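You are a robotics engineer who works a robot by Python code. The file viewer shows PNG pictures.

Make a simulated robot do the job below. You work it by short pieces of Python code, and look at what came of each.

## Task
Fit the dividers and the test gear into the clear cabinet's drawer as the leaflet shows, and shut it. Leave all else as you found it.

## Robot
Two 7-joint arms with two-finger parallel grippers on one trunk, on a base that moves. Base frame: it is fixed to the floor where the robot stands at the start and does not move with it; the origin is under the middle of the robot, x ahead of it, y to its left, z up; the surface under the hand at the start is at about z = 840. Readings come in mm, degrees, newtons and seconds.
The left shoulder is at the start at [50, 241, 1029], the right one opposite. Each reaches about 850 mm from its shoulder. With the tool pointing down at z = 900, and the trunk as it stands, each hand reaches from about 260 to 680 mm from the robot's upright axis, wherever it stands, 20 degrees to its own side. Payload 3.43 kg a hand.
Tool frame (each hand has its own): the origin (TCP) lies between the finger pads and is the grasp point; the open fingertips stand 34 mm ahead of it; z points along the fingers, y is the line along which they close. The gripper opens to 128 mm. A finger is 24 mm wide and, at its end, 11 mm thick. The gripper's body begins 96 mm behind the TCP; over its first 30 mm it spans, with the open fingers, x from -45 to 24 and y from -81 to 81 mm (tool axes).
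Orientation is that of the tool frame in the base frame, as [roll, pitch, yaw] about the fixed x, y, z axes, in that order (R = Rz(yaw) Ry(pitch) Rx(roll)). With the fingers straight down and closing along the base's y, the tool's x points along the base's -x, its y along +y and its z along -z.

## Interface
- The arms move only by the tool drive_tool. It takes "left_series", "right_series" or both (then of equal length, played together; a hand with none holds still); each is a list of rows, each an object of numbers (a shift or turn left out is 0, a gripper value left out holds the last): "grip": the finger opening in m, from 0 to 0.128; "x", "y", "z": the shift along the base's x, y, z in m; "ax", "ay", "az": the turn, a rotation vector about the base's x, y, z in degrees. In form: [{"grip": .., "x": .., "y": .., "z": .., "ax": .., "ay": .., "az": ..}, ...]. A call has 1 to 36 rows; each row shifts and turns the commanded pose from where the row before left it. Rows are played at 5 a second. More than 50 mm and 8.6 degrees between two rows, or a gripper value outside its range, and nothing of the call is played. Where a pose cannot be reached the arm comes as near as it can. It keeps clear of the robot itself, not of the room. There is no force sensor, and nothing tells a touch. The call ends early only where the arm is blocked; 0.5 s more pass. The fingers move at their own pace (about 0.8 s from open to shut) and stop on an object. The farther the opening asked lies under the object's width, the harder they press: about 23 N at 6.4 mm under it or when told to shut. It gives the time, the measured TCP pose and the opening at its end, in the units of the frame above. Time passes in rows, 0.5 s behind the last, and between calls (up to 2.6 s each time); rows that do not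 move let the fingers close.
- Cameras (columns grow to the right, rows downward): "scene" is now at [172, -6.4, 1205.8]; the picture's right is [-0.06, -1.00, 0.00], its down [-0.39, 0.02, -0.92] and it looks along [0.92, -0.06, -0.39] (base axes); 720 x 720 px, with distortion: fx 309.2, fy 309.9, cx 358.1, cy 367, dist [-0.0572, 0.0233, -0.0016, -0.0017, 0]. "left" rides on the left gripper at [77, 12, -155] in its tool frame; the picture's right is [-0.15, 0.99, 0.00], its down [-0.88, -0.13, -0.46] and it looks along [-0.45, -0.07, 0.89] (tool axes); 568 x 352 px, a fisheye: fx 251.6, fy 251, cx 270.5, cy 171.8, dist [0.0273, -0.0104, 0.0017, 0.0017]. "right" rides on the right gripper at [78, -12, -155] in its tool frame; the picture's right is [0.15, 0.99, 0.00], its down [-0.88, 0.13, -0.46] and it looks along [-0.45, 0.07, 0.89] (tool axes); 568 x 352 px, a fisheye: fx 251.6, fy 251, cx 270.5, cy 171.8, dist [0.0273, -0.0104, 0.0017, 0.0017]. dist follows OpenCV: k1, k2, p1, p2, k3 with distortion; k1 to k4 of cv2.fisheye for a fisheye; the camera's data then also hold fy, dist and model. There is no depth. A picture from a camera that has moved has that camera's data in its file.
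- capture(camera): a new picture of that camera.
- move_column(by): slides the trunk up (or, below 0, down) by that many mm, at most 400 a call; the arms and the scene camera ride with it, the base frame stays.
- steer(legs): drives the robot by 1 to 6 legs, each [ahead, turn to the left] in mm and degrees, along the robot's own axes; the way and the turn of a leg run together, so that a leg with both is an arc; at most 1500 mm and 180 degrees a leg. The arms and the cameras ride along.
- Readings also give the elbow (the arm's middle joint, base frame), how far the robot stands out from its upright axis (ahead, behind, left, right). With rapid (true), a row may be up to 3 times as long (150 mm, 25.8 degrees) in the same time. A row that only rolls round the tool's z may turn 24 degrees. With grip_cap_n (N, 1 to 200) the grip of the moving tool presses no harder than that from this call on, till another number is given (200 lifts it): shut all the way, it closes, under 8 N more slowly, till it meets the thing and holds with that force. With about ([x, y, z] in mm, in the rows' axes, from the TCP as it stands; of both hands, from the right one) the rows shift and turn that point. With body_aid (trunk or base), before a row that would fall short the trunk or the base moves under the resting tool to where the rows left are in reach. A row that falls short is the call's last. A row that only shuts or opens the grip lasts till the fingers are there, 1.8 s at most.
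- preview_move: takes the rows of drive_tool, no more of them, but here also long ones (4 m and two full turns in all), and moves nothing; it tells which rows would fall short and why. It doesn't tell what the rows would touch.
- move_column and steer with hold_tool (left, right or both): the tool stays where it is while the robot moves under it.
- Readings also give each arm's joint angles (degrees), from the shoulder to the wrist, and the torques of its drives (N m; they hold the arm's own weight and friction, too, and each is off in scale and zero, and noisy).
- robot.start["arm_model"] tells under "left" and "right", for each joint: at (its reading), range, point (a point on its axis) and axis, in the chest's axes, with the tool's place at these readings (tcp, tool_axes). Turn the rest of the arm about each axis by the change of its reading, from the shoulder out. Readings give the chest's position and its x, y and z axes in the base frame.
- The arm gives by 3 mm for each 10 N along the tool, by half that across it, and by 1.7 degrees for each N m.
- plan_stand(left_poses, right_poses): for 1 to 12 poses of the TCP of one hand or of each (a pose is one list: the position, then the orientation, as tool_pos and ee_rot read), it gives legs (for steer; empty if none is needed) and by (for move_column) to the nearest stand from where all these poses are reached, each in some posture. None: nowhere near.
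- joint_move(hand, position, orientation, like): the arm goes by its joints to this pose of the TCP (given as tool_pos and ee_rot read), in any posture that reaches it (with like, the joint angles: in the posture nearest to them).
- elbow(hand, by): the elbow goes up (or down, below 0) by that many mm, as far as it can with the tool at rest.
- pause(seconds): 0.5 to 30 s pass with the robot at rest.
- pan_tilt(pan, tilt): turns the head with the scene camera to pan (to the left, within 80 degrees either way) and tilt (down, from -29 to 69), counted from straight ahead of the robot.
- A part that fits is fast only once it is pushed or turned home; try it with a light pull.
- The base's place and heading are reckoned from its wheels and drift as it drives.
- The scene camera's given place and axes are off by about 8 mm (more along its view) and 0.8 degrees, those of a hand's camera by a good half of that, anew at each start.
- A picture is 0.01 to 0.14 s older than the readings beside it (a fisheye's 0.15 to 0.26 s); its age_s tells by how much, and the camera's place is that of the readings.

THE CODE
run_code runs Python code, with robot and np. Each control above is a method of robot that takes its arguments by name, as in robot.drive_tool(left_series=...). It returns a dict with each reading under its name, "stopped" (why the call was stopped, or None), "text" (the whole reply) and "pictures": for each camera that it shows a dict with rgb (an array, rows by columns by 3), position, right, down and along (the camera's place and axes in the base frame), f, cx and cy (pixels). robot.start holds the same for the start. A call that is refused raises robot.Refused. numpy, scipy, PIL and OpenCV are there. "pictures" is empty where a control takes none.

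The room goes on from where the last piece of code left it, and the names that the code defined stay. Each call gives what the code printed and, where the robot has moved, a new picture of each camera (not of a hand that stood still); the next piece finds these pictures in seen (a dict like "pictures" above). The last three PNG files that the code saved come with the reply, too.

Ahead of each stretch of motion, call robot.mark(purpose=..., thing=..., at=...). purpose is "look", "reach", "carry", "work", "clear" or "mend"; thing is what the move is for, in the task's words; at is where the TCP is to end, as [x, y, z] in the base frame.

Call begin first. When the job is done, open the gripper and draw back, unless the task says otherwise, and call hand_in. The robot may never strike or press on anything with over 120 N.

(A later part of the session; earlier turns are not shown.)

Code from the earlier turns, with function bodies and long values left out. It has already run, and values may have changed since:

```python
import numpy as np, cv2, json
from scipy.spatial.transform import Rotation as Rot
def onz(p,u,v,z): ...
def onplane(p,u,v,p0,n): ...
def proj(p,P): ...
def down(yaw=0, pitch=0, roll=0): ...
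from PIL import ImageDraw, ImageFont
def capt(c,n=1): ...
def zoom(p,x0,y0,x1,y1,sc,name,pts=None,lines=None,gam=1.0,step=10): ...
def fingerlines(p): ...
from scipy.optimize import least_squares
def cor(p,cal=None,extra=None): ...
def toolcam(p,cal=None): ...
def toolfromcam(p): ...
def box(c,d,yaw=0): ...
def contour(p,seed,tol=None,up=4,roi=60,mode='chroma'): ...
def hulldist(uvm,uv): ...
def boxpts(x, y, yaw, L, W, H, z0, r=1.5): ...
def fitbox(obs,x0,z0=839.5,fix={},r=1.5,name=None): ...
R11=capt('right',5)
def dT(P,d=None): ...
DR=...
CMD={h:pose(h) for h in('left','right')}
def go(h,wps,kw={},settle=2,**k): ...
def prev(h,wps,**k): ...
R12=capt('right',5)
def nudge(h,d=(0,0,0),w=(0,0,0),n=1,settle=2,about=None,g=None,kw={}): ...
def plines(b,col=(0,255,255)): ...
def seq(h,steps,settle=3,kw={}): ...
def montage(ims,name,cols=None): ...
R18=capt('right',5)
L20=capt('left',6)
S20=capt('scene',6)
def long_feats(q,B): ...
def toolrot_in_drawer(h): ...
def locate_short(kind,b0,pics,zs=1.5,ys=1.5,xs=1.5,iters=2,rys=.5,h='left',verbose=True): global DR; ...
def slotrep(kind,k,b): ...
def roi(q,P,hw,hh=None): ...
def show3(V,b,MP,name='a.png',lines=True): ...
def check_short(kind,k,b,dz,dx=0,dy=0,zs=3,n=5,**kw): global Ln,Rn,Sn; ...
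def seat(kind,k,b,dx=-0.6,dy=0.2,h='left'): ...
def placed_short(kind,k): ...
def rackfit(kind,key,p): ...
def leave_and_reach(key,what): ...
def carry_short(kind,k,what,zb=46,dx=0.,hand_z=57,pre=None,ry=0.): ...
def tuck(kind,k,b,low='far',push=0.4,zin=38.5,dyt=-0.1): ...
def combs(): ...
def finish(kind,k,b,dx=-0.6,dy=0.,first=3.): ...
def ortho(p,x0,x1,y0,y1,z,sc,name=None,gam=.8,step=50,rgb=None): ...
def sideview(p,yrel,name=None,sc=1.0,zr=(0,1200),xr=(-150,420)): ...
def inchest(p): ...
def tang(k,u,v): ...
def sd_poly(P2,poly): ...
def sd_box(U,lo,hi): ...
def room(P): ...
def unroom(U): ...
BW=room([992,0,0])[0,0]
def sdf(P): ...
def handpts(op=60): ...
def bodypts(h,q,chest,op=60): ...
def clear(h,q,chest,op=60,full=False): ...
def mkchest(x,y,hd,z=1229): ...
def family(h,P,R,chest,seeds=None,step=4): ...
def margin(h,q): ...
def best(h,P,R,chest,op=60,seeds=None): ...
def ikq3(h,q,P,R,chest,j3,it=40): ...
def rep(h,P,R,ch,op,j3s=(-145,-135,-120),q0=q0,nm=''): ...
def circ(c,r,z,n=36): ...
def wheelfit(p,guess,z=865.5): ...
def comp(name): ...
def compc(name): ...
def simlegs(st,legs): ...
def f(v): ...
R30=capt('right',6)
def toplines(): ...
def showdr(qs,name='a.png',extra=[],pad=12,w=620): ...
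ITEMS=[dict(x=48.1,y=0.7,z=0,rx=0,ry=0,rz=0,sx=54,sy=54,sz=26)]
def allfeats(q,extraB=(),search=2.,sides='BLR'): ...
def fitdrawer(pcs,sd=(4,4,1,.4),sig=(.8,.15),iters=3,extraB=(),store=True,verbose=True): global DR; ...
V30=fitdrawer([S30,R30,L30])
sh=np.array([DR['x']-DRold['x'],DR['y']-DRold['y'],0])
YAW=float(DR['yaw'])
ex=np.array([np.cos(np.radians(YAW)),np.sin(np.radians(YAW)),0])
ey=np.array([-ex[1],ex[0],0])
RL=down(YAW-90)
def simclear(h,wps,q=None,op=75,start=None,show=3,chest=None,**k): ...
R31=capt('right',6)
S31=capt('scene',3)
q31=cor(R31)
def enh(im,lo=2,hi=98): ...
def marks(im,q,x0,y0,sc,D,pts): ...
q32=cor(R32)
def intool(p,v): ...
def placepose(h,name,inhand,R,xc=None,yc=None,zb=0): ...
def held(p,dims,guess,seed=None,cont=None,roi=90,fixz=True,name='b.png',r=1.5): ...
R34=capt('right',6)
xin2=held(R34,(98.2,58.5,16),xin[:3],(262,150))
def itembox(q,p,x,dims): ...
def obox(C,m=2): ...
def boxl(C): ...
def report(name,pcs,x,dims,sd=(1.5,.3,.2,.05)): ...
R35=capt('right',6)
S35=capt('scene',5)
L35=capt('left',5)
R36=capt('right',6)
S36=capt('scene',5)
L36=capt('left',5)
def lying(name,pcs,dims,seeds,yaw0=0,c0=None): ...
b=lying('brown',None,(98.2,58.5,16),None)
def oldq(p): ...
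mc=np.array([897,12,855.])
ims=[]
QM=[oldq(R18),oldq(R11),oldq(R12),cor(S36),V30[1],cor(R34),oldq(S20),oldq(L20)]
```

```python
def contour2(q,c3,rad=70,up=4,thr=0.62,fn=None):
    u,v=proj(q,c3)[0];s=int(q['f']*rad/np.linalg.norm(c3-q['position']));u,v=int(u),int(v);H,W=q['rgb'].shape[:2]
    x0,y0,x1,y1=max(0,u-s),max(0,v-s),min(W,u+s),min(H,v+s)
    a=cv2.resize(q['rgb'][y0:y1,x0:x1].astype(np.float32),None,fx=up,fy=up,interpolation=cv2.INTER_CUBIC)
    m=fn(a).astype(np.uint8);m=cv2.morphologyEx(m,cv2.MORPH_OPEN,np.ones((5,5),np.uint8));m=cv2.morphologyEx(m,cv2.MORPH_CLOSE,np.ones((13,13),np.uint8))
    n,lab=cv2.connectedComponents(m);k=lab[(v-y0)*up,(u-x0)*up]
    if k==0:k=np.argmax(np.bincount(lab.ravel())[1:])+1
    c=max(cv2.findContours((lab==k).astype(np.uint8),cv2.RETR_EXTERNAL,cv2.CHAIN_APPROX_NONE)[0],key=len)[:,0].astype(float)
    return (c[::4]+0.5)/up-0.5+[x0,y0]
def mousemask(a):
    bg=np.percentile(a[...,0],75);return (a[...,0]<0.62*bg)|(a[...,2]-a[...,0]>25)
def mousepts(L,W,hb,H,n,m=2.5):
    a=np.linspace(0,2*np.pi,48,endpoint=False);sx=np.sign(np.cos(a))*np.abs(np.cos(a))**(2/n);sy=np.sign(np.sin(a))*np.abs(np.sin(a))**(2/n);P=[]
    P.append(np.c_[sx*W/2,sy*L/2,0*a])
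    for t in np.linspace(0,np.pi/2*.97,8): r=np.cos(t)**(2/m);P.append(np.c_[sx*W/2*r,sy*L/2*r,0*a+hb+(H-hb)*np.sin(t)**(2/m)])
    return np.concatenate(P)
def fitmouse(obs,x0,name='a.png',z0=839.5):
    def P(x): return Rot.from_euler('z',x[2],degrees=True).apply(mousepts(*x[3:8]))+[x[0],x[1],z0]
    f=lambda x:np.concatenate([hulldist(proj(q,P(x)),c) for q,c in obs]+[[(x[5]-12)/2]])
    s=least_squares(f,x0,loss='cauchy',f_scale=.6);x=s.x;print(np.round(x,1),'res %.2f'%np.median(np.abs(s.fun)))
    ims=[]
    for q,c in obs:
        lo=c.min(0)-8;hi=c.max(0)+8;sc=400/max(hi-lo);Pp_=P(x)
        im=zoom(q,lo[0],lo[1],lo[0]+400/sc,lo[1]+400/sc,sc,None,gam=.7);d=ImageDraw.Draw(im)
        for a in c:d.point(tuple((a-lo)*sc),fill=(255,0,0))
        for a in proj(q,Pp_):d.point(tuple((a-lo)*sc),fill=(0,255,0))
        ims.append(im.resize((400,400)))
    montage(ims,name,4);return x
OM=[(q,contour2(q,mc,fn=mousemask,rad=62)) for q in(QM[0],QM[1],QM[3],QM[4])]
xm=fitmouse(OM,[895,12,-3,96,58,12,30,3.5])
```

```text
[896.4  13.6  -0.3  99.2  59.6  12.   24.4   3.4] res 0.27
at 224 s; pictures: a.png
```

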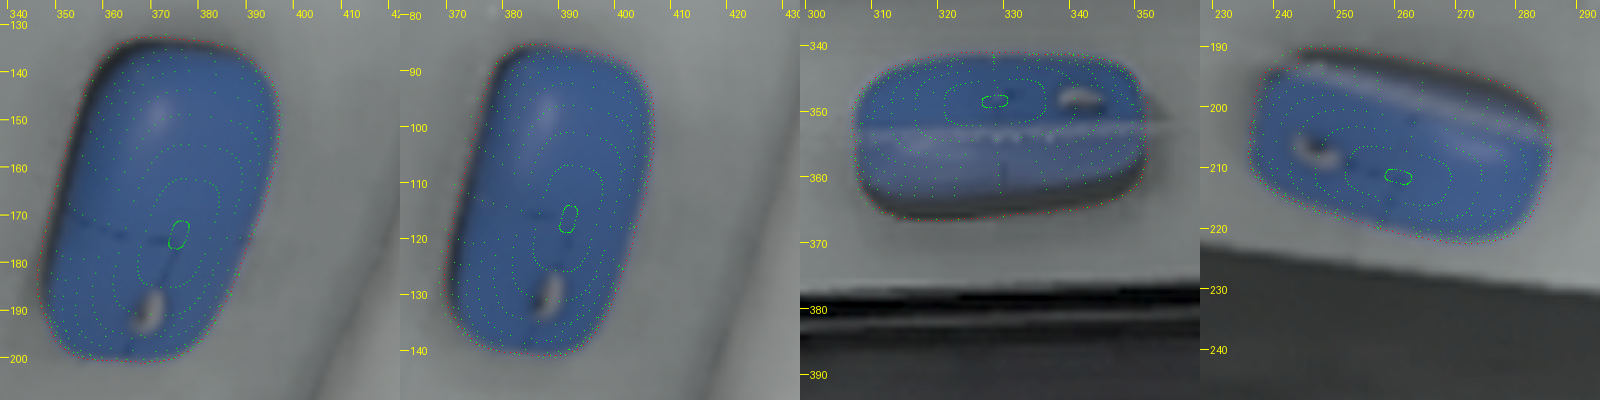

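```python
qt=toolcam(R31)
for uv in[(120,205),(438,240)]: print('rail corner',onplane(qt,*uv,np.array([0,0,-96.]),np.array([0,0,1.])),onplane(qt,*uv,np.array([24,0,0.]),np.array([1.,0,0])))
for uv in[(95,243),(458,272)]: print('rail top',onplane(qt,*uv,np.array([24,0,0.]),np.array([1.,0,0])))
for q,uvs in[(QM[0],[(466,30),(452,100),(435,150),(410,200)]),(QM[1],[(451,10),(443,60),(430,110),(408,170)])]:
    print(room([onz(q,*uv,839.5) for uv in uvs])[:,0])
zoom(QM[0],380,0,520,240,4,'a.png',gam=.8,lines=[unroom([[BW,y,839.5] for y in(0,400)]),(unroom([[BW-6,y,839.5] for y in(0,400)]),(255,0,0))])
Pm=np.array([892,13.6,876.]);p=CMD['right'][0]
Tm=Rot.from_rotvec(ey*-20,degrees=True)
Pq=dT([47-13,91.4,88])[0]
print('A');simclear('right',[(p+[-8,4,70],RL),([850,10,1010],down(-90)),(Pm+[0,0,60],down(-90)),(Pm,down(-90)),(Pm+[0,0,60],down(-90)),([850,20,1010],down(-70)),([720,80,1020],down(10)),(Pq+[0,0,70],Tm*down(87)),(Pq,Tm*down(87))],show=4,op=72)
print('B');simclear('right',[(p+[-8,4,70],RL),([700,-20,1020],down(-180)),([850,10,1010],down(-260)),(Pm+[0,0,60],down(-270)),(Pm,down(-270)),(Pm+[0,0,60],down(-270)),([850,20,1010],down(-260)),([720,80,1020],down(-180)),(Pq+[0,0,70],Tm*RL),(Pq,Tm*RL)],show=6,op=72)
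```

```text
rail corner [ 22.9 -62.7 -96. ] [ 24.  -61.8 -97.3]
rail corner [ 22.9  64.  -96. ] [ 24.   62.4 -97.3]
rail top [  24.   -60.5 -117.1]
rail top [  24.    61.5 -115.7]
[429.8 436.5 437.5 431. ]
[423.7 428.6 430.4 429. ]
A
   0 [576 -70 962] [ 119   21 -124  139  -97   61   34] el [ 629 -300 1363] err 0.0
   4 [ 680  -37 1011] [ 117   24 -117  111  -71   68   -5] el [ 629 -313 1354] err 0.0
   8 [ 838    6 1005] [ 105    8 -115   64  -66   77  -34] el [ 658 -228 1301] err 0.0
   12 [892  14 891] [  87   -5 -117   30  -68   74  -51] el [ 654 -155 1202] err 0.0
   16 [856  20 994] [ 101    4 -114   54  -67   79  -58] el [ 660 -202 1282] err 0.0
   20 [ 801   43 1014] [ 105    6 -110   69  -69   79  -76] el [ 657 -216 1302] err 0.0
   24 [ 753   65 1017] [ 106    6 -107   78  -71   78  -95] el [ 656 -215 1307] err 0.0
   28 [ 703   84 1018] [ 106    4 -105   87  -75   79 -113] el [ 653 -202 1313] err 0.0
   32 [ 652   97 1014] [ 109   -1 -105   97  -81   79 -126] el [ 644 -174 1327] err 0.0
   36 [ 596  112 1003] [ 112   -8 -105  107  -88   78 -136] el [ 630 -138 1337] err 0.0
   40 [583 115 938] [ 107  -14 -113  108  -98   73 -137] el [ 629 -110 1307] err 0.0
41 rows, err 0.0 {'a:bwall': (41, 'wrist', 11), 'h:bwall': (13, 'body', 11), 'a:leaflet': (39, 'fore', 12), 'h:leaflet': (57, 'body', 0), 'h:cab': (0, 'finger', 40)}
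B
   0 [576 -70 962] [ 119   21 -124  139  -97   61   34] el [ 629 -300 1363] err 0.0
   6 [ 623  -48 1015] [ 123   25 -120  123  -70   63   41] el [ 614 -319 1381] err 0.0
   12 [ 692  -24 1019] [ 123   18 -124  106  -63   63   71] el [ 620 -286 1384] err 0.0
   18 [ 770   -6 1015] [ 120   10 -129   86  -54   64  101] el [ 631 -243 1373] err 0.0
   24 [862  11 987] [ 109   -1 -135   53  -45   69  126] el [ 649 -180 1316] err 0.0
   30 [867  17 980] [ 107   -3 -136   50  -44   70  127] el [ 650 -170 1306] err 0.0
   36 [ 786   49 1015] [ 116    1 -128   72  -50   67  102] el [ 636 -189 1356] err 0.0
   42 [ 715   80 1018] [ 118    0 -120   85  -57   67   73] el [ 631 -185 1364] err 0.0
   48 [ 645   99 1013] [ 122   -7 -116   98  -69   66   54] el [ 610 -148 1385] err 0.0
   54 [583 115 979] [ 124  -16 -115  109  -84   62   40] el [ 589 -102 1386] err 0.0
   56 [583 115 938] [ 120  -20 -120  108  -88   58   44] el [ 591  -83 1364] err 0.0
57 rows, err 0.0 {'a:bwall': (41, 'wrist', 27), 'h:bwall': (14, 'body', 27), 'a:leaflet': (57, 'fore', 27), 'h:leaflet': (50, 'body', 6), 'h:cab': (0, 'finger', 56)}
at 224 s; pictures: a.png
```

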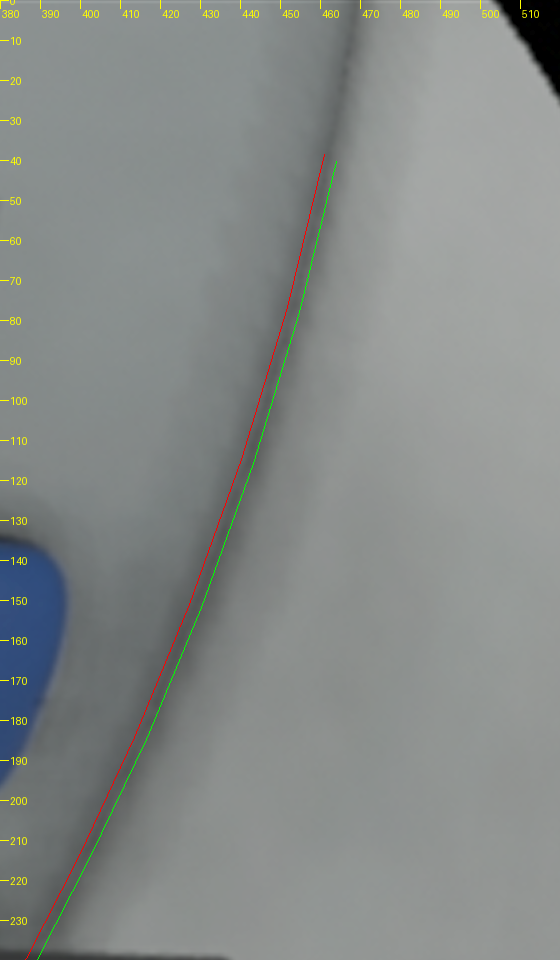

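```python
def handpts(op=60):
    L=[];w=max(66,op/2+24)
    for z in(-96,-126):
        for x in(-45,-10,24):
            for y in(-w,-33,0,33,w): L.append([x,y,z,0])
    for x in(-45,30):
        for y in(-66,0,66): L.append([x,y,-160,0])
    for s in(-1,1):
        for x in(-12,12):
            for z,t in((34,11),(16,11),(-2,20),(-30,21),(-60,22),(-90,24)): L+=[[x,s*(op/2+t),z,0],[x,s*op/2,z,0]]
    return np.array(L,float)
Pm=np.array([895.5,13.6,876.5]);RM=down(-90.3)
wps=[(p+[-10,3,72],RL,64),([890,13,1008],RM,75),(Pm,RM,75)]
simclear('right',wps,show=0,v=40,blend=[25,45]);prev('right',wps,v=40,blend=[25,45])
robot.mark(purpose='reach',thing='blue mouse',at=Pm.tolist())
r=go('right',wps,v=40,blend=[25,45],settle=3);print(r['right_joint angles'],r['chest position'],r['stopped'])
R37=capt('right',6);S37=capt('scene',5);q37=cor(R37)
xm2=fitmouse([(q37,contour2(q37,mc,fn=lambda a:a[...,2]-a[...,0]>25,rad=70))]+OM[:0],xm,name='b.png') if False else None
Pts=Rot.from_euler('z',xm[2],degrees=True).apply(mousepts(*xm[3:8]))+[xm[0],xm[1],839.5]
zoom(q37,180,50,380,240,5,'a.png',gam=.7,pts=Pts[:96],lines=fingerlines(R37))
```

```text
15 rows, err 0.0 {'a:bwall': (38, 'wrist', 14), 'h:bwall': (24, 'body', 14), 'a:leaflet': (31, 'fore', 14), 'h:leaflet': (65, 'body', 3), 'h:cab': (10, 'finger', 0)}
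15 every row is in reach
right cmd [895.5  13.6 876.5] read-cmd [ 0.8 -1.2 -2. ] [-0.1, 0.1, -0.0] open 75.9 elbow [647.0, -141.7, 1181.1] t 227.3
[83.5, -7.3, -114.8, 23.1, -70.2, 75.0, -53.8] [277.4, -1.7, 1225.8] None
at 227 s; pictures: scene, right, a.png
```

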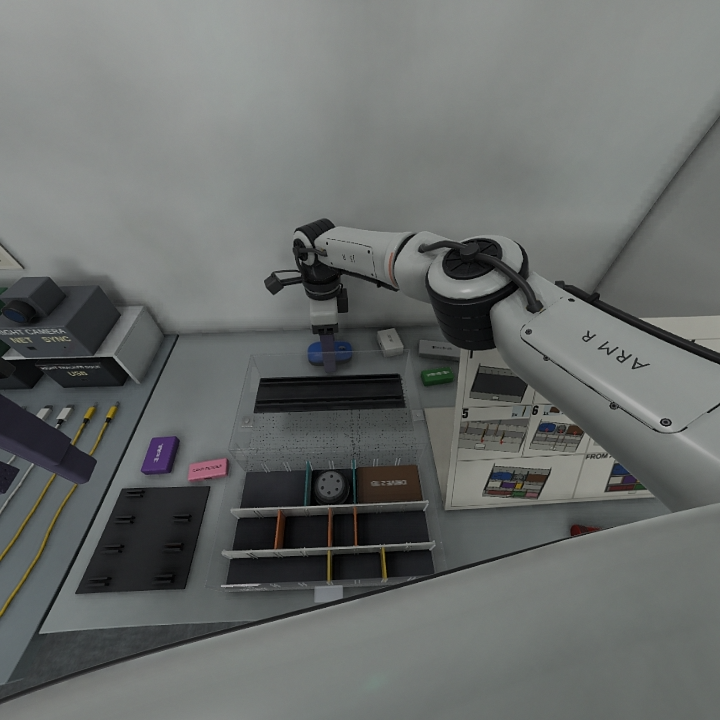

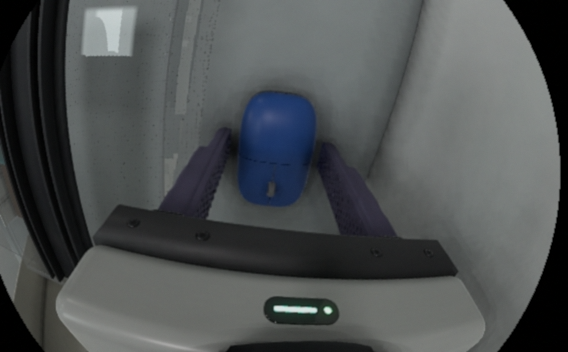

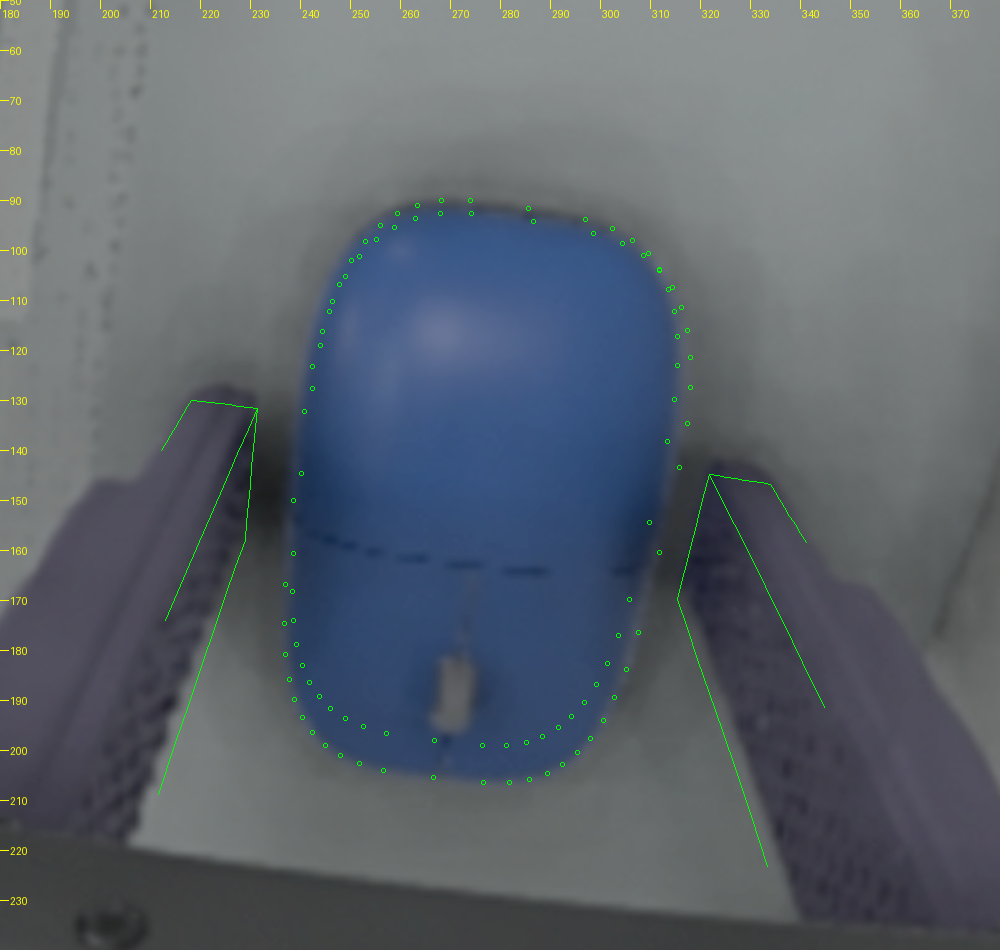

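```python
r=nudge('right',(0,0.5,0.5),g=0,settle=0)
R38=capt('right',5)
def heldmouse(p,g):
    q=toolcam(p);c=contour(p,(275,150),roi=80);P0=mousepts(*xm[3:8]);P0=np.c_[P0[:,1],P0[:,0],-P0[:,2]]
    pts=lambda x:Rot.from_euler('zy',x[3:5],degrees=True).apply(P0)+x[:3];g=np.r_[g[:3],0,0]
    x=least_squares(lambda x:np.r_[hulldist(proj(q,pts(x)),c)*np.sqrt(30/len(c)),(x-g)/[3,2,.6,2,3]*.3],g,loss='cauchy',f_scale=.4).x;print('in hand',np.round(x,1));return x
xin=heldmouse(R38,[0,0,35.3])
Tm=Rot.from_rotvec(ey*-20,degrees=True);RP=Tm*down(YAW+90)
Pp=placepose('right','mouse',xin[:3],RP,xc=47.3,zb=53.8)
robot.mark(purpose='carry',thing='blue mouse, to the back left compartment',at=Pp.tolist())
p=CMD['right'][0]
wps=[(p+[0,0,25],RM),([880,20,1003],down(-45)),([740,75,1015],down(20)),(Pp*[1,1,0]+[4,0,1012],Tm*down(YAW+84)),(Pp+[-2,0,26],RP)]
simclear('right',wps,show=0,v=34,w=8.1,blend=[10,40,40,22]);prev('right',wps,v=34,w=8.1,blend=[10,40,40,22])
r=go('right',wps,v=34,w=8.1,blend=[10,40,40,22],settle=3);print(r['right_joint angles'],r['chest position'],r['stopped'])
R39=capt('right',6);S39=capt('scene',5);L39=capt('left',5)
xin2=heldmouse(R39,xin)
V,D=report('mouse',[R39,S39,L39],xin2,(98,59,12))
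```

```text
right cmd [895.5  14.1 877. ] read-cmd [-1.2 -0.9 -0.8] [-0.1, 0.1, -0.0] open 58.8 elbow [650.1, -142.6, 1186.0] t 228.7
in hand [-1.8 -0.1 35.3 -1.8  5.7]
25 rows, err 0.0 {'a:bwall': (38, 'wrist', 0), 'h:bwall': (21, 'body', 2), 'a:leaflet': (36, 'fore', 0), 'h:cab': (19, 'finger', 24)}
25 every row is in reach
right cmd [582.3 112.8 962.7] read-cmd [-0.7 -0.7 -1.3] [0.2, -0.01, 0.23] open 58.8 elbow [627.6, -119.7, 1323.8] t 234.4
[109.6, -12.1, -109.5, 110.1, -95.3, 74.4, -138.0] [277.6, -0.8, 1227.1] None
in hand [ 0.4  0.3 28.5 -1.2 10.1]
drawer [544.76, 25.33, 849.81, -3.23] shift [0.53, -0.05, 0.05, -0.01]
   right 57 0.34 [-0.77, 0.7, -0.39, 0.05, 0.05, 0.05]
   scene 59 0.55 [0.19, -0.01, -0.43, 0.11, 0.1, 0.06]
   left 25 0.23 [0.37, -0.11, -0.51, 0.03, -0.07, -0.0]
bottom centre [40.1 90.3 84.8] compartment centre [48.  91.4] tool x yaw in drawer -89.7
gaps to walls: bottom x -2.3 13.4 y 3.5 5.7 | all x -6.4 13.4 y 3.5 3.7 | bottom z 66.6..103.0
 fingertip -1 [[69.9, 102.8, 89.8], [70.0, 78.8, 89.7], [80.2, 102.8, 93.6], [80.3, 78.8, 93.5]]
 fingertip 1 [[14.6, 102.7, 69.8], [14.7, 78.7, 69.7], [4.2, 102.6, 66.0], [4.4, 78.6, 65.9]]
at 234 s; pictures: scene, right, a.png
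```

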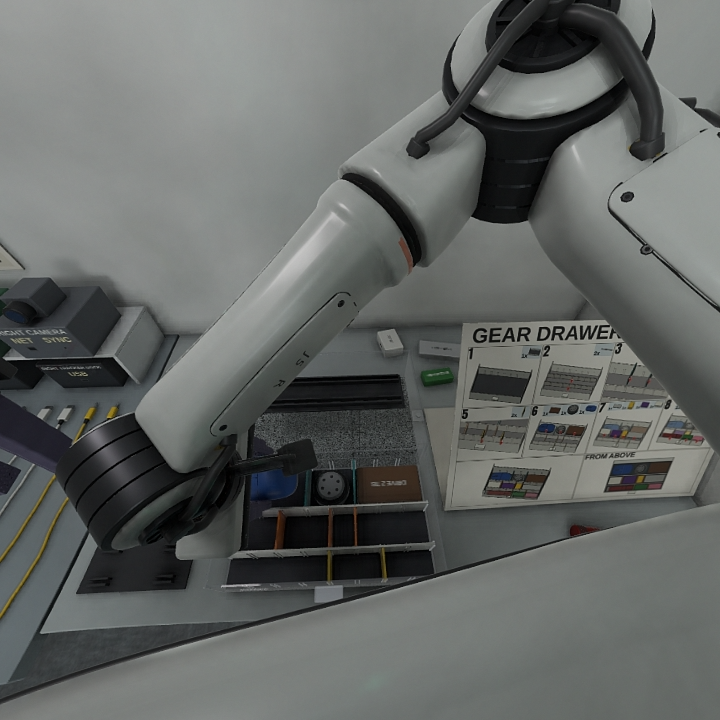

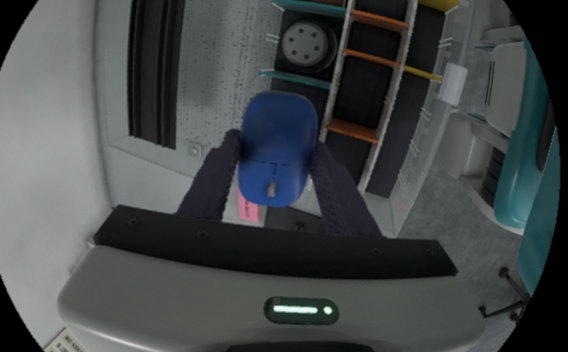

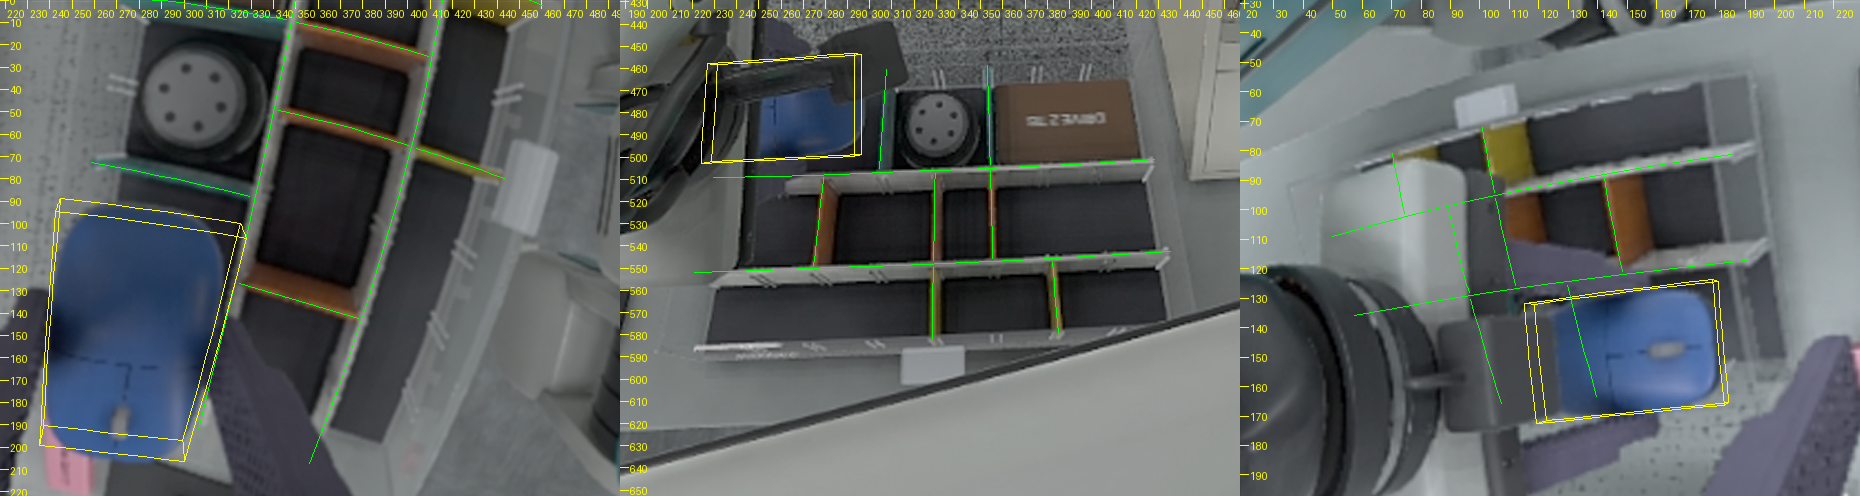

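```python
tp,tR=toolfromcam(R37);c37=tR.T@(np.array([xm[0],xm[1],839.5])-tp);print(c37)
P0=mousepts(*xm[3:8]);P0=np.c_[P0[:,1],P0[:,0],-P0[:,2]]
ims=[zoom(toolcam(p_),220,75,335,220,5,None,gam=.7,pts=(P0+[c37[0],0,c37[2]+1.2])[48:96]) for p_ in(R37,R38,R39)];montage(ims,'a.png',3)
x=np.array([c37[0],0,c37[2]+1.2,0,0])
C,t,Rc=itembox(V[0],R39,x,(98,59,12));W_=(P0+x[:3])@Rc.T+t
ims=[]
for q in V[1:]:
    u,v=proj(q,W_.mean(0))[0];ims.append(zoom(q,u-45,v-40,u+45,v+40,8,None,gam=.7,pts=W_[:96]))
montage(ims,'b.png',2)
```

```text
[-1.4  0.3 34.4]
at 234 s; pictures: a.png, b.png
```

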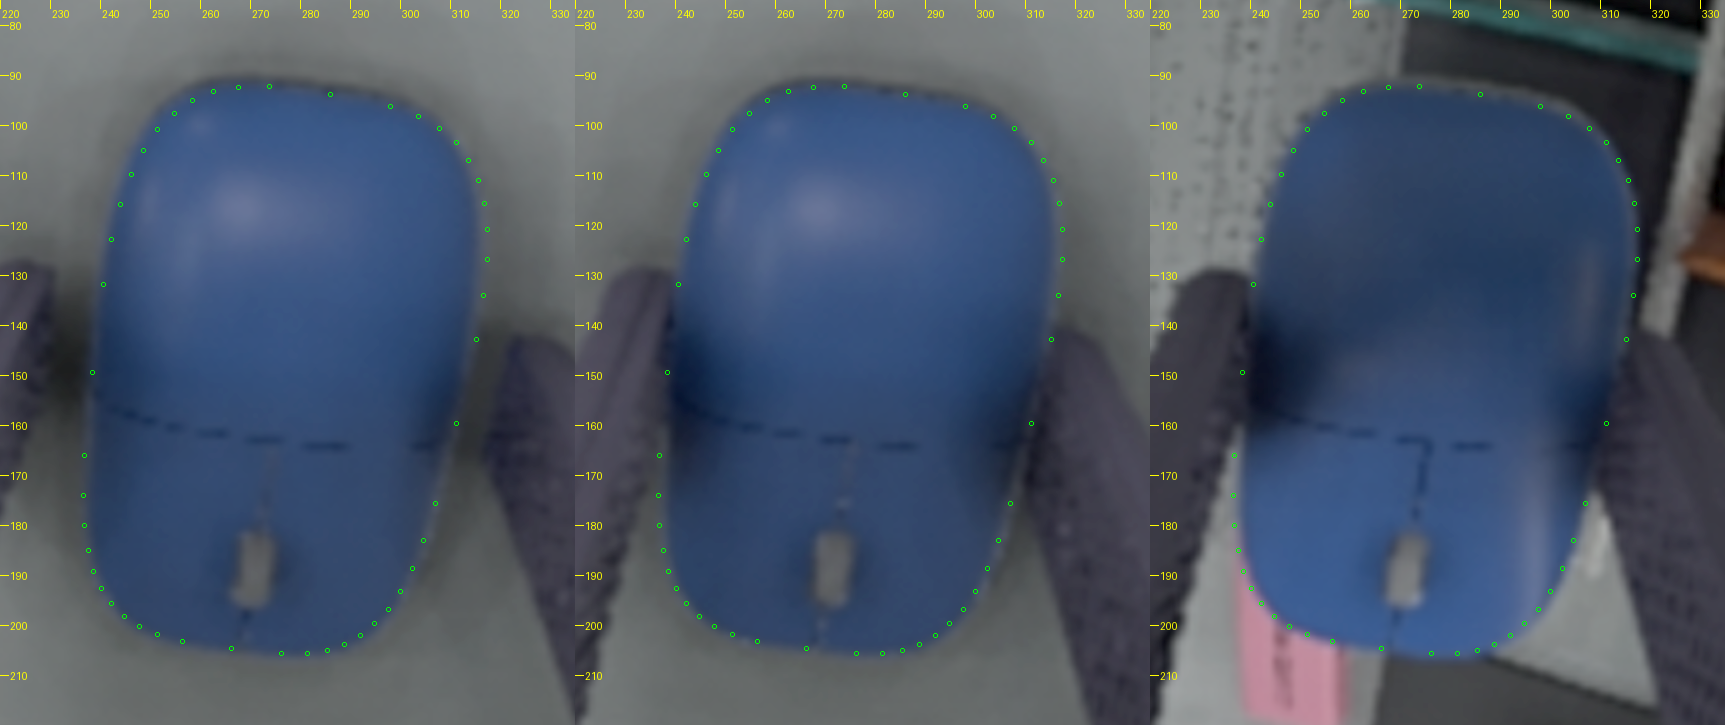

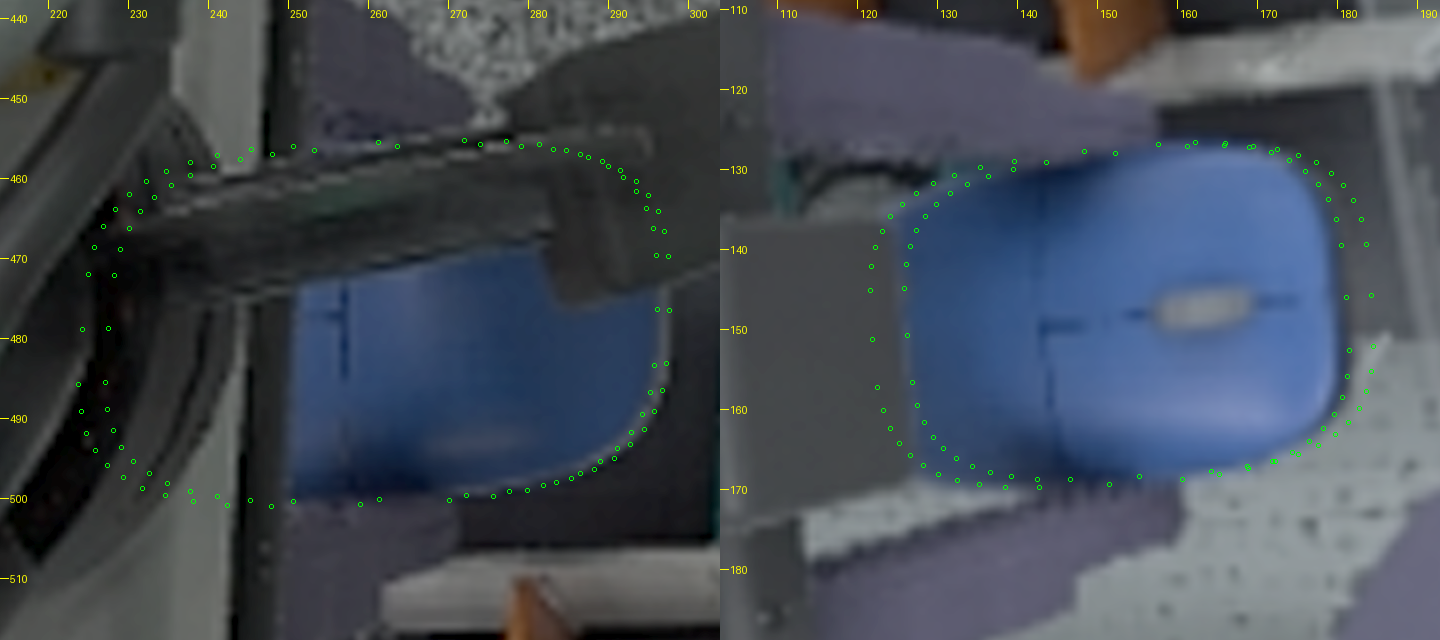

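```python
xin2=np.array([-1.4,0,35.6,0,0])
r=seq('right',[([2.0,-0.5,-10],[0,0,0],None,1),([1.4,-0.3,-9],[0,0,0],None,1),([0,0,-5.2],[0,0,0],None,1)],settle=3)
R40=capt('right',6);S40=capt('scene',5);L40=capt('left',5)
V,D=report('mouse',[R40,S40,L40],xin2,(98,59,12))
```

```text
right cmd [585.7 111.8 938.5] read-cmd [-0.3 -0.  -2. ] [0.2, -0.01, 0.23] open 58.8 elbow [630.8, -113.3, 1304.8] t 235.7
drawer [544.48, 25.32, 849.84, -3.23] shift [-0.28, -0.02, 0.03, 0.0]
   right 55 0.40 [-0.21, 0.34, 0.03, 0.03, -0.06, -0.02]
   scene 56 0.58 [0.08, 0.01, -0.52, 0.11, 0.11, 0.05]
   left 18 0.22 [0.26, -0.1, -0.31, 0.02, -0.04, -0.01]
bottom centre [46.1 92.  54.4] compartment centre [48.  91.4] tool x yaw in drawer -89.8
gaps to walls: bottom x 5.2 9.0 y 5.2 3.9 | all x 1.1 9.0 y 5.2 3.9 | bottom z 44.1..64.7
 fingertip -1 [[73.1, 102.7, 66.0], [73.2, 78.7, 65.9], [83.4, 102.7, 69.8], [83.5, 78.7, 69.7]]
 fingertip 1 [[17.8, 102.6, 45.9], [17.9, 78.6, 45.8], [7.5, 102.6, 42.2], [7.6, 78.6, 42.1]]
at 236 s; pictures: scene, right, a.png
```

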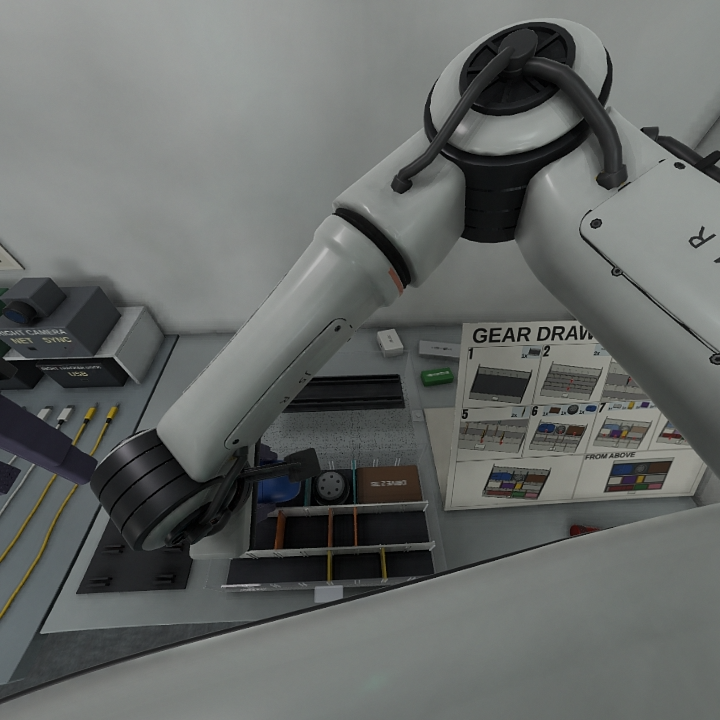

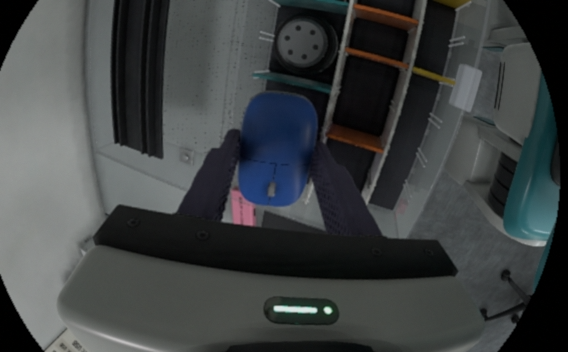

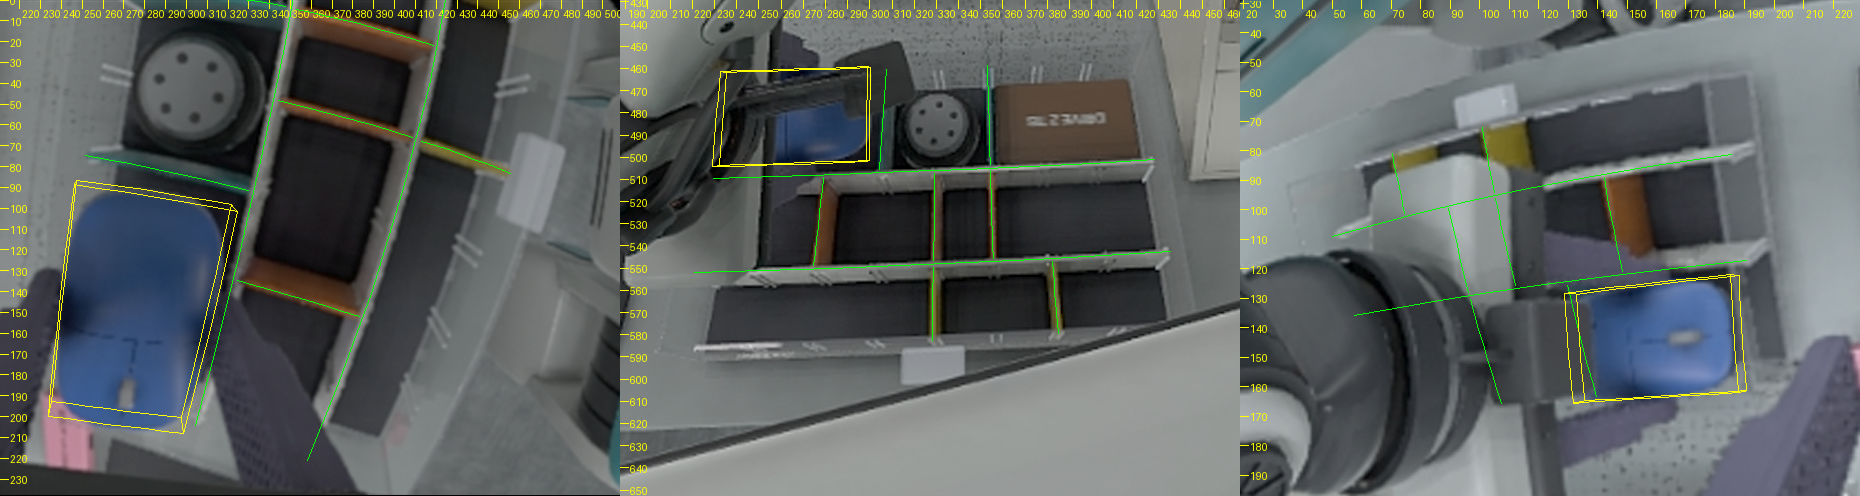

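```python
r=nudge('right',0.3*ex-0.4*ey+[0,0,-0.8],g=65,settle=2)
R41=capt('right',6);S41=capt('scene',5);L41=capt('left',5)
b=lying('mouse',None,(98,59,24),None);P1=dT(mousepts(*xm[3:8])[:96]+[b['x'],b['y'],0])
ims=[]
for p_ in(R41,S41,L41):
    q=cor(p_);u,v=proj(q,P1.mean(0))[0];s=q['f']*80/np.linalg.norm(P1.mean(0)-q['position']);ims.append(zoom(q,u-s,v-s,u+s,v+s,280/s,None,gam=.7,pts=P1[48:]).resize((560,560)))
montage(ims,'a.png',3)
```

```text
right cmd [586.  111.4 937.7] read-cmd [-0.6  1.2 -1.4] [0.0, -0.0, 0.23] open 64.8 elbow [629.3, -117.1, 1305.5] t 237.0
at 237 s; pictures: scene, right, a.png
```

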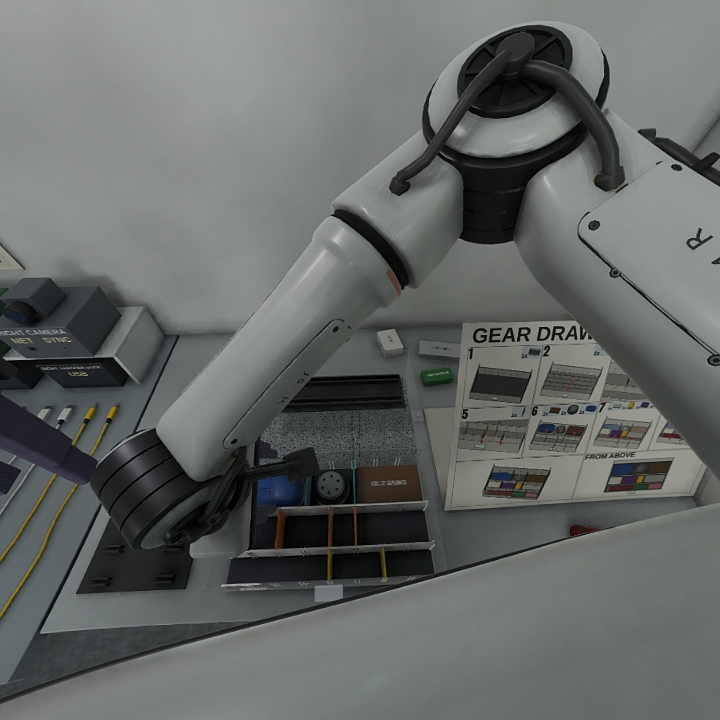

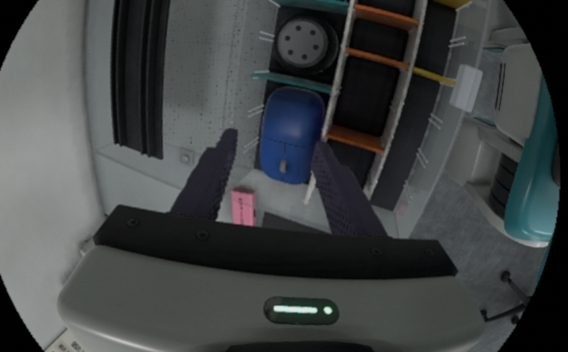

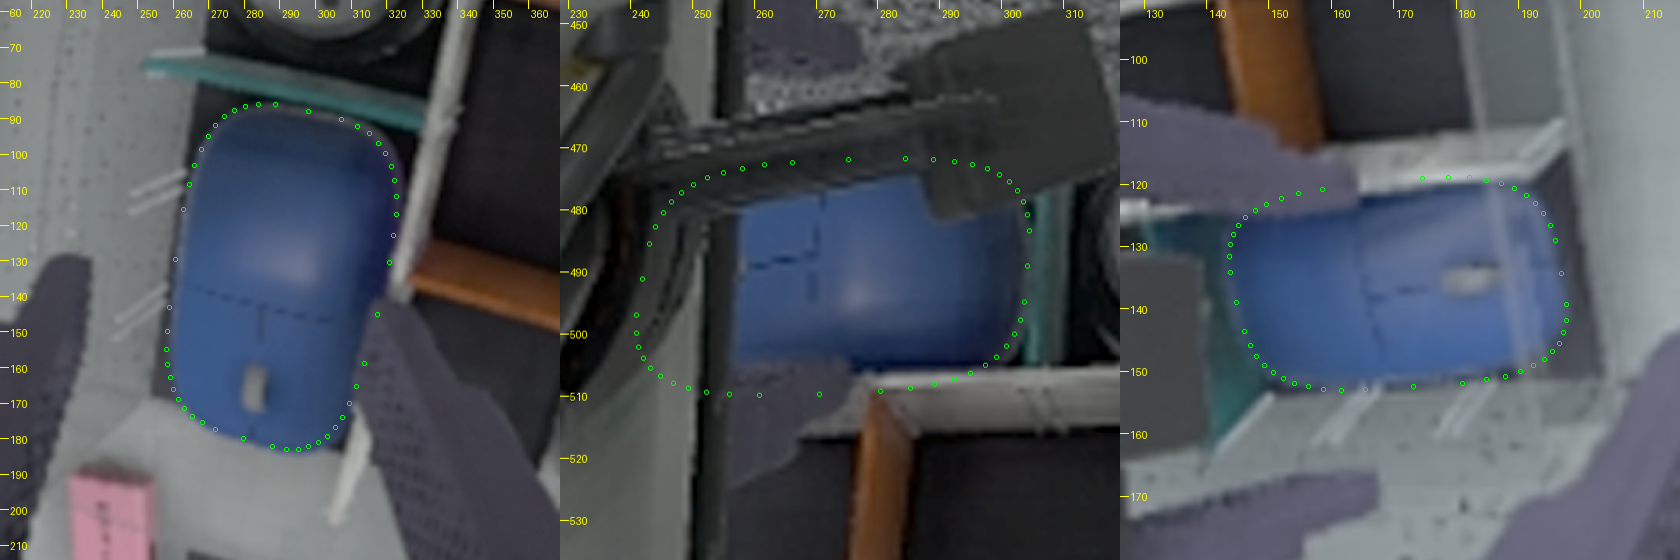

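```python
ITEMS.append(b)
def topface(q,c3,rad=70,frac=.5):
    u,v=proj(q,c3)[0]
    def fn(a):
        g=cv2.GaussianBlur(a.mean(2),(0,0),1.5);h,w=g.shape;hi=np.percentile(g[int(h*.35):int(h*.65),int(w*.35):int(w*.65)],80);lo=np.percentile(g,35);return g>lo+frac*(hi-lo)
    c=contour2(q,c3,rad=rad,fn=fn);H,W=q['rgb'].shape[:2]
    return c[(c[:,1]>1.5)]
def fitrect(obs,x0,name='a.png',fix={}):
    keys=['x','y','yaw','L','W','H'];v=dict(zip(keys,x0));v.update(fix);free=[k for k in keys if k not in fix]
    def P(v): return boxpts(v['x'],v['y'],v['yaw'],v['L'],v['W'],3.1,839.5+v['H']-3.1+1.,r=1.5)
    def f(x): v.update(zip(free,x));return np.concatenate([hulldist(proj(q,P(v)[P(v)[:,2]>839.5+v['H']-1.2]),c) for q,c in obs])
    s=least_squares(f,[v[k] for k in free],loss='cauchy',f_scale=.5);f(s.x);v['z0']=839.5;print({k:round(float(a),1) for k,a in v.items()},'res %.2f'%np.median(np.abs(s.fun)));showfit(obs,v,name);return v
def showfit(obs,v,name):
    ims=[]
    for q,c in obs:
        uv=proj(q,boxpts(*[v[k] for k in['x','y','yaw','L','W','H','z0']]));lo=uv.min(0)-10;hi=uv.max(0)+10;sc=400/max(hi-lo)
        im=zoom(q,lo[0],lo[1],lo[0]+400/sc,lo[1]+400/sc,sc,None,gam=.7,lines=box([v['x'],v['y'],v['z0']+v['H']/2],[v['W'],v['L'],v['H']],v['yaw']));d=ImageDraw.Draw(im)
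        for a in c:d.point(tuple((a-lo)*sc),fill=(255,0,0))
        ims.append(im.resize((400,400)))
    montage(ims,name,4)
gc=np.array([881,-236,853.])
OG=[(q,topface(q,gc,62)) for q in(V30[1],q31,q32)]
vgr=fitrect(OG,[881,-236,-13,97,42,14]);showfit(OG+[(cor(S31),np.zeros((0,2)))],vgr,'a.png')
wc_=np.array([912,-122,866.])
OW=[(q,topface(q,wc_,48,frac=.68)) for q in(oldq(R11),cor(S41),cor(R35),oldq(S20))]
vw=fitrect(OW,[912,-122,98,62,42,27],name='b.png')
vgn=fitbox([(V30[1],contour(R30,(159,146),roi=30)),(cor(S41),contour(S41,(437,382),roi=30))],[806,-208,3,60,29,16],name='c.png')
```

```text
{'x': 880.5, 'y': -237.3, 'yaw': -14.0, 'L': 97.8, 'W': 41.1, 'H': 12.1, 'z0': 839.5} res 0.20
{'x': 912.7, 'y': -122.8, 'yaw': 99.6, 'L': 60.5, 'W': 40.8, 'H': 24.4, 'z0': 839.5} res 0.26
{'x': 805.6, 'y': -208.5, 'yaw': 4.3, 'L': 61.6, 'W': 28.2, 'H': 18.8, 'z0': 839.5} med res 0.18
at 237 s; pictures: a.png, b.png, c.png
```

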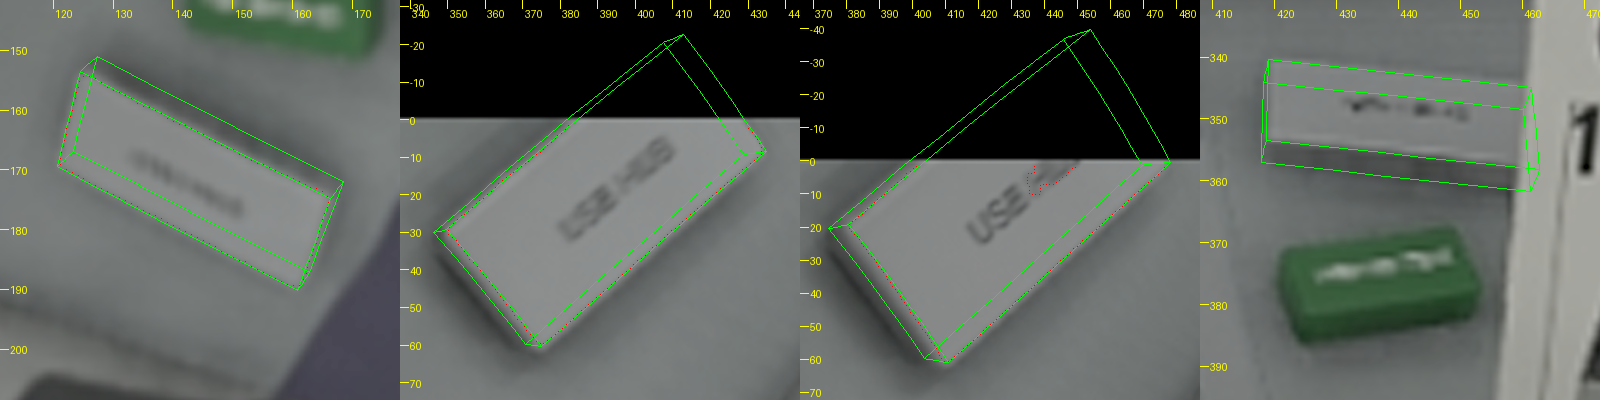

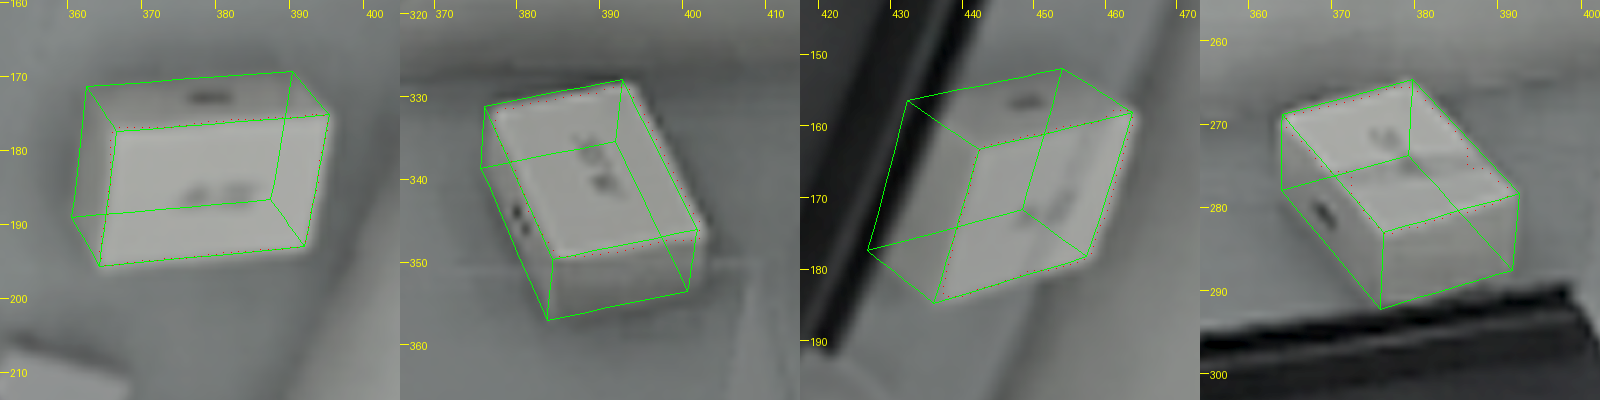

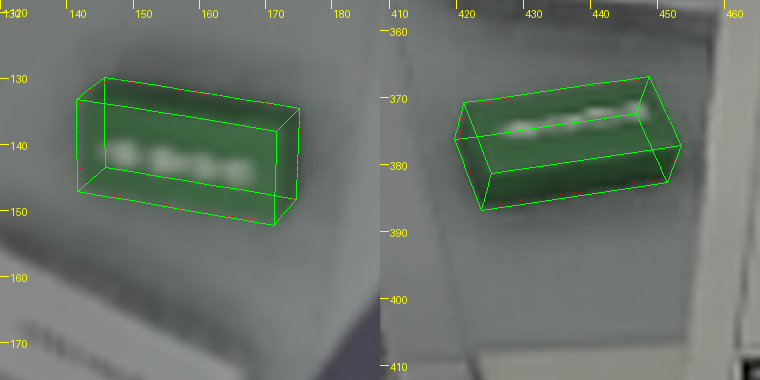

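```python
def grasp_pose(v,close_yaw,pitch,low=2.,along=0.):
    """TCP for fingers closing across the box; close_yaw as for down(); the low fingertip corner 'low' above the bench"""
    R=down(close_yaw,pitch);zt=v.get('z0',839.5)+low+12*np.sin(np.radians(abs(pitch)))
    # pads centred on the box at about half the overlap
    zm=(zt+v.get('z0',839.5)+v['H'])/2;a=R.apply([0,0,1]);c=np.array([v['x'],v['y'],zm])+along*down(close_yaw).apply([1,0,0])
    tip=c+a*(zt-zm)/a[2];return tip-34*a,R
Pg,RG=grasp_pose(vgr,-14-90,8,low=2.)
p=CMD['right'][0];print(Pg)
wps=[(p+[-12,0,62],down(84,0),65),([720,40,1020],down(-10),60),([868,-150,1005],down(-92,4),58),(Pg+[0,3,60],RG,58),(Pg,RG,58)]
kw=dict(v=42,w=8.2,blend=[20,50,50,20])
q=simclear('right',wps,show=5,op=58,**kw);prev('right',wps,**kw)
RP=down(YAW-90,8);Pp=placepose('right','grey',[0,0,37.5],RP,zb=40.5)
simclear('right',[(Pg+[0,3,60],RG),([850,-120,1010],down(-98,8)),([760,-60,1015],RP),(Pp*[1,1,0]+[0,0,1000],RP),(Pp,RP)],q=q,start=(Pg,RG),show=4,op=42)
```

```text
[ 881.5 -233.2  876.8]
   0 [584 111 950] [ 107  -10 -110  108  -94   72 -141] el [ 635 -128 1310] err 0.0
   5 [ 611   93 1005] [ 107    3 -103  102  -75   75 -139] el [ 651 -195 1315] err 0.0
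   10 [ 673   63 1013] [ 110    9 -108   97  -72   74 -111] el [ 650 -227 1325] err 0.0
   15 [ 741   13 1018] [ 112   15 -113   90  -69   74  -85] el [ 647 -261 1331] err 0.0
   20 [ 810  -75 1011] [ 113   22 -121   83  -67   74  -61] el [ 641 -301 1330] err 0.0
   25 [ 873 -182  978] [ 108   26 -128   69  -66   74  -44] el [ 642 -324 1306] err 0.0
   29 [ 881 -233  877] [  97   26 -132   60  -69   67  -42] el [ 652 -324 1248] err 0.0
30 rows, err 0.0 {'a:bwall': (32, 'wrist', 29), 'h:bwall': (18, 'body', 29), 'a:leaflet': (50, 'fore', 29), 'h:cab': (6, 'finger', 0)}
30 every row is in reach
   0 [ 881 -232  898] [ 100   27 -132   62  -68   69  -42] el [ 650 -328 1261] err 0.0
   4 [ 848 -127 1003] [ 112   20 -127   72  -65   77  -33] el [ 644 -293 1326] err 0.0
   8 [ 707  -60 1012] [ 121   19 -124  103  -65   71  -10] el [ 625 -286 1372] err 0.0
   12 [541 -60 997] [ 128   14 -120  133  -68   60   21] el [ 606 -261 1409] err 0.0
   15 [524 -60 927] [ 121    4 -129  134  -82   50   33] el [ 626 -210 1378] err 0.0
16 rows, err 0.0 {'a:bwall': (32, 'wrist', 0), 'h:bwall': (18, 'body', 0), 'a:leaflet': (64, 'fore', 0), 'h:leaflet': (63, 'body', 5), 'h:cab': (35, 'finger', 3)}
at 237 s; pictures: scene
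```

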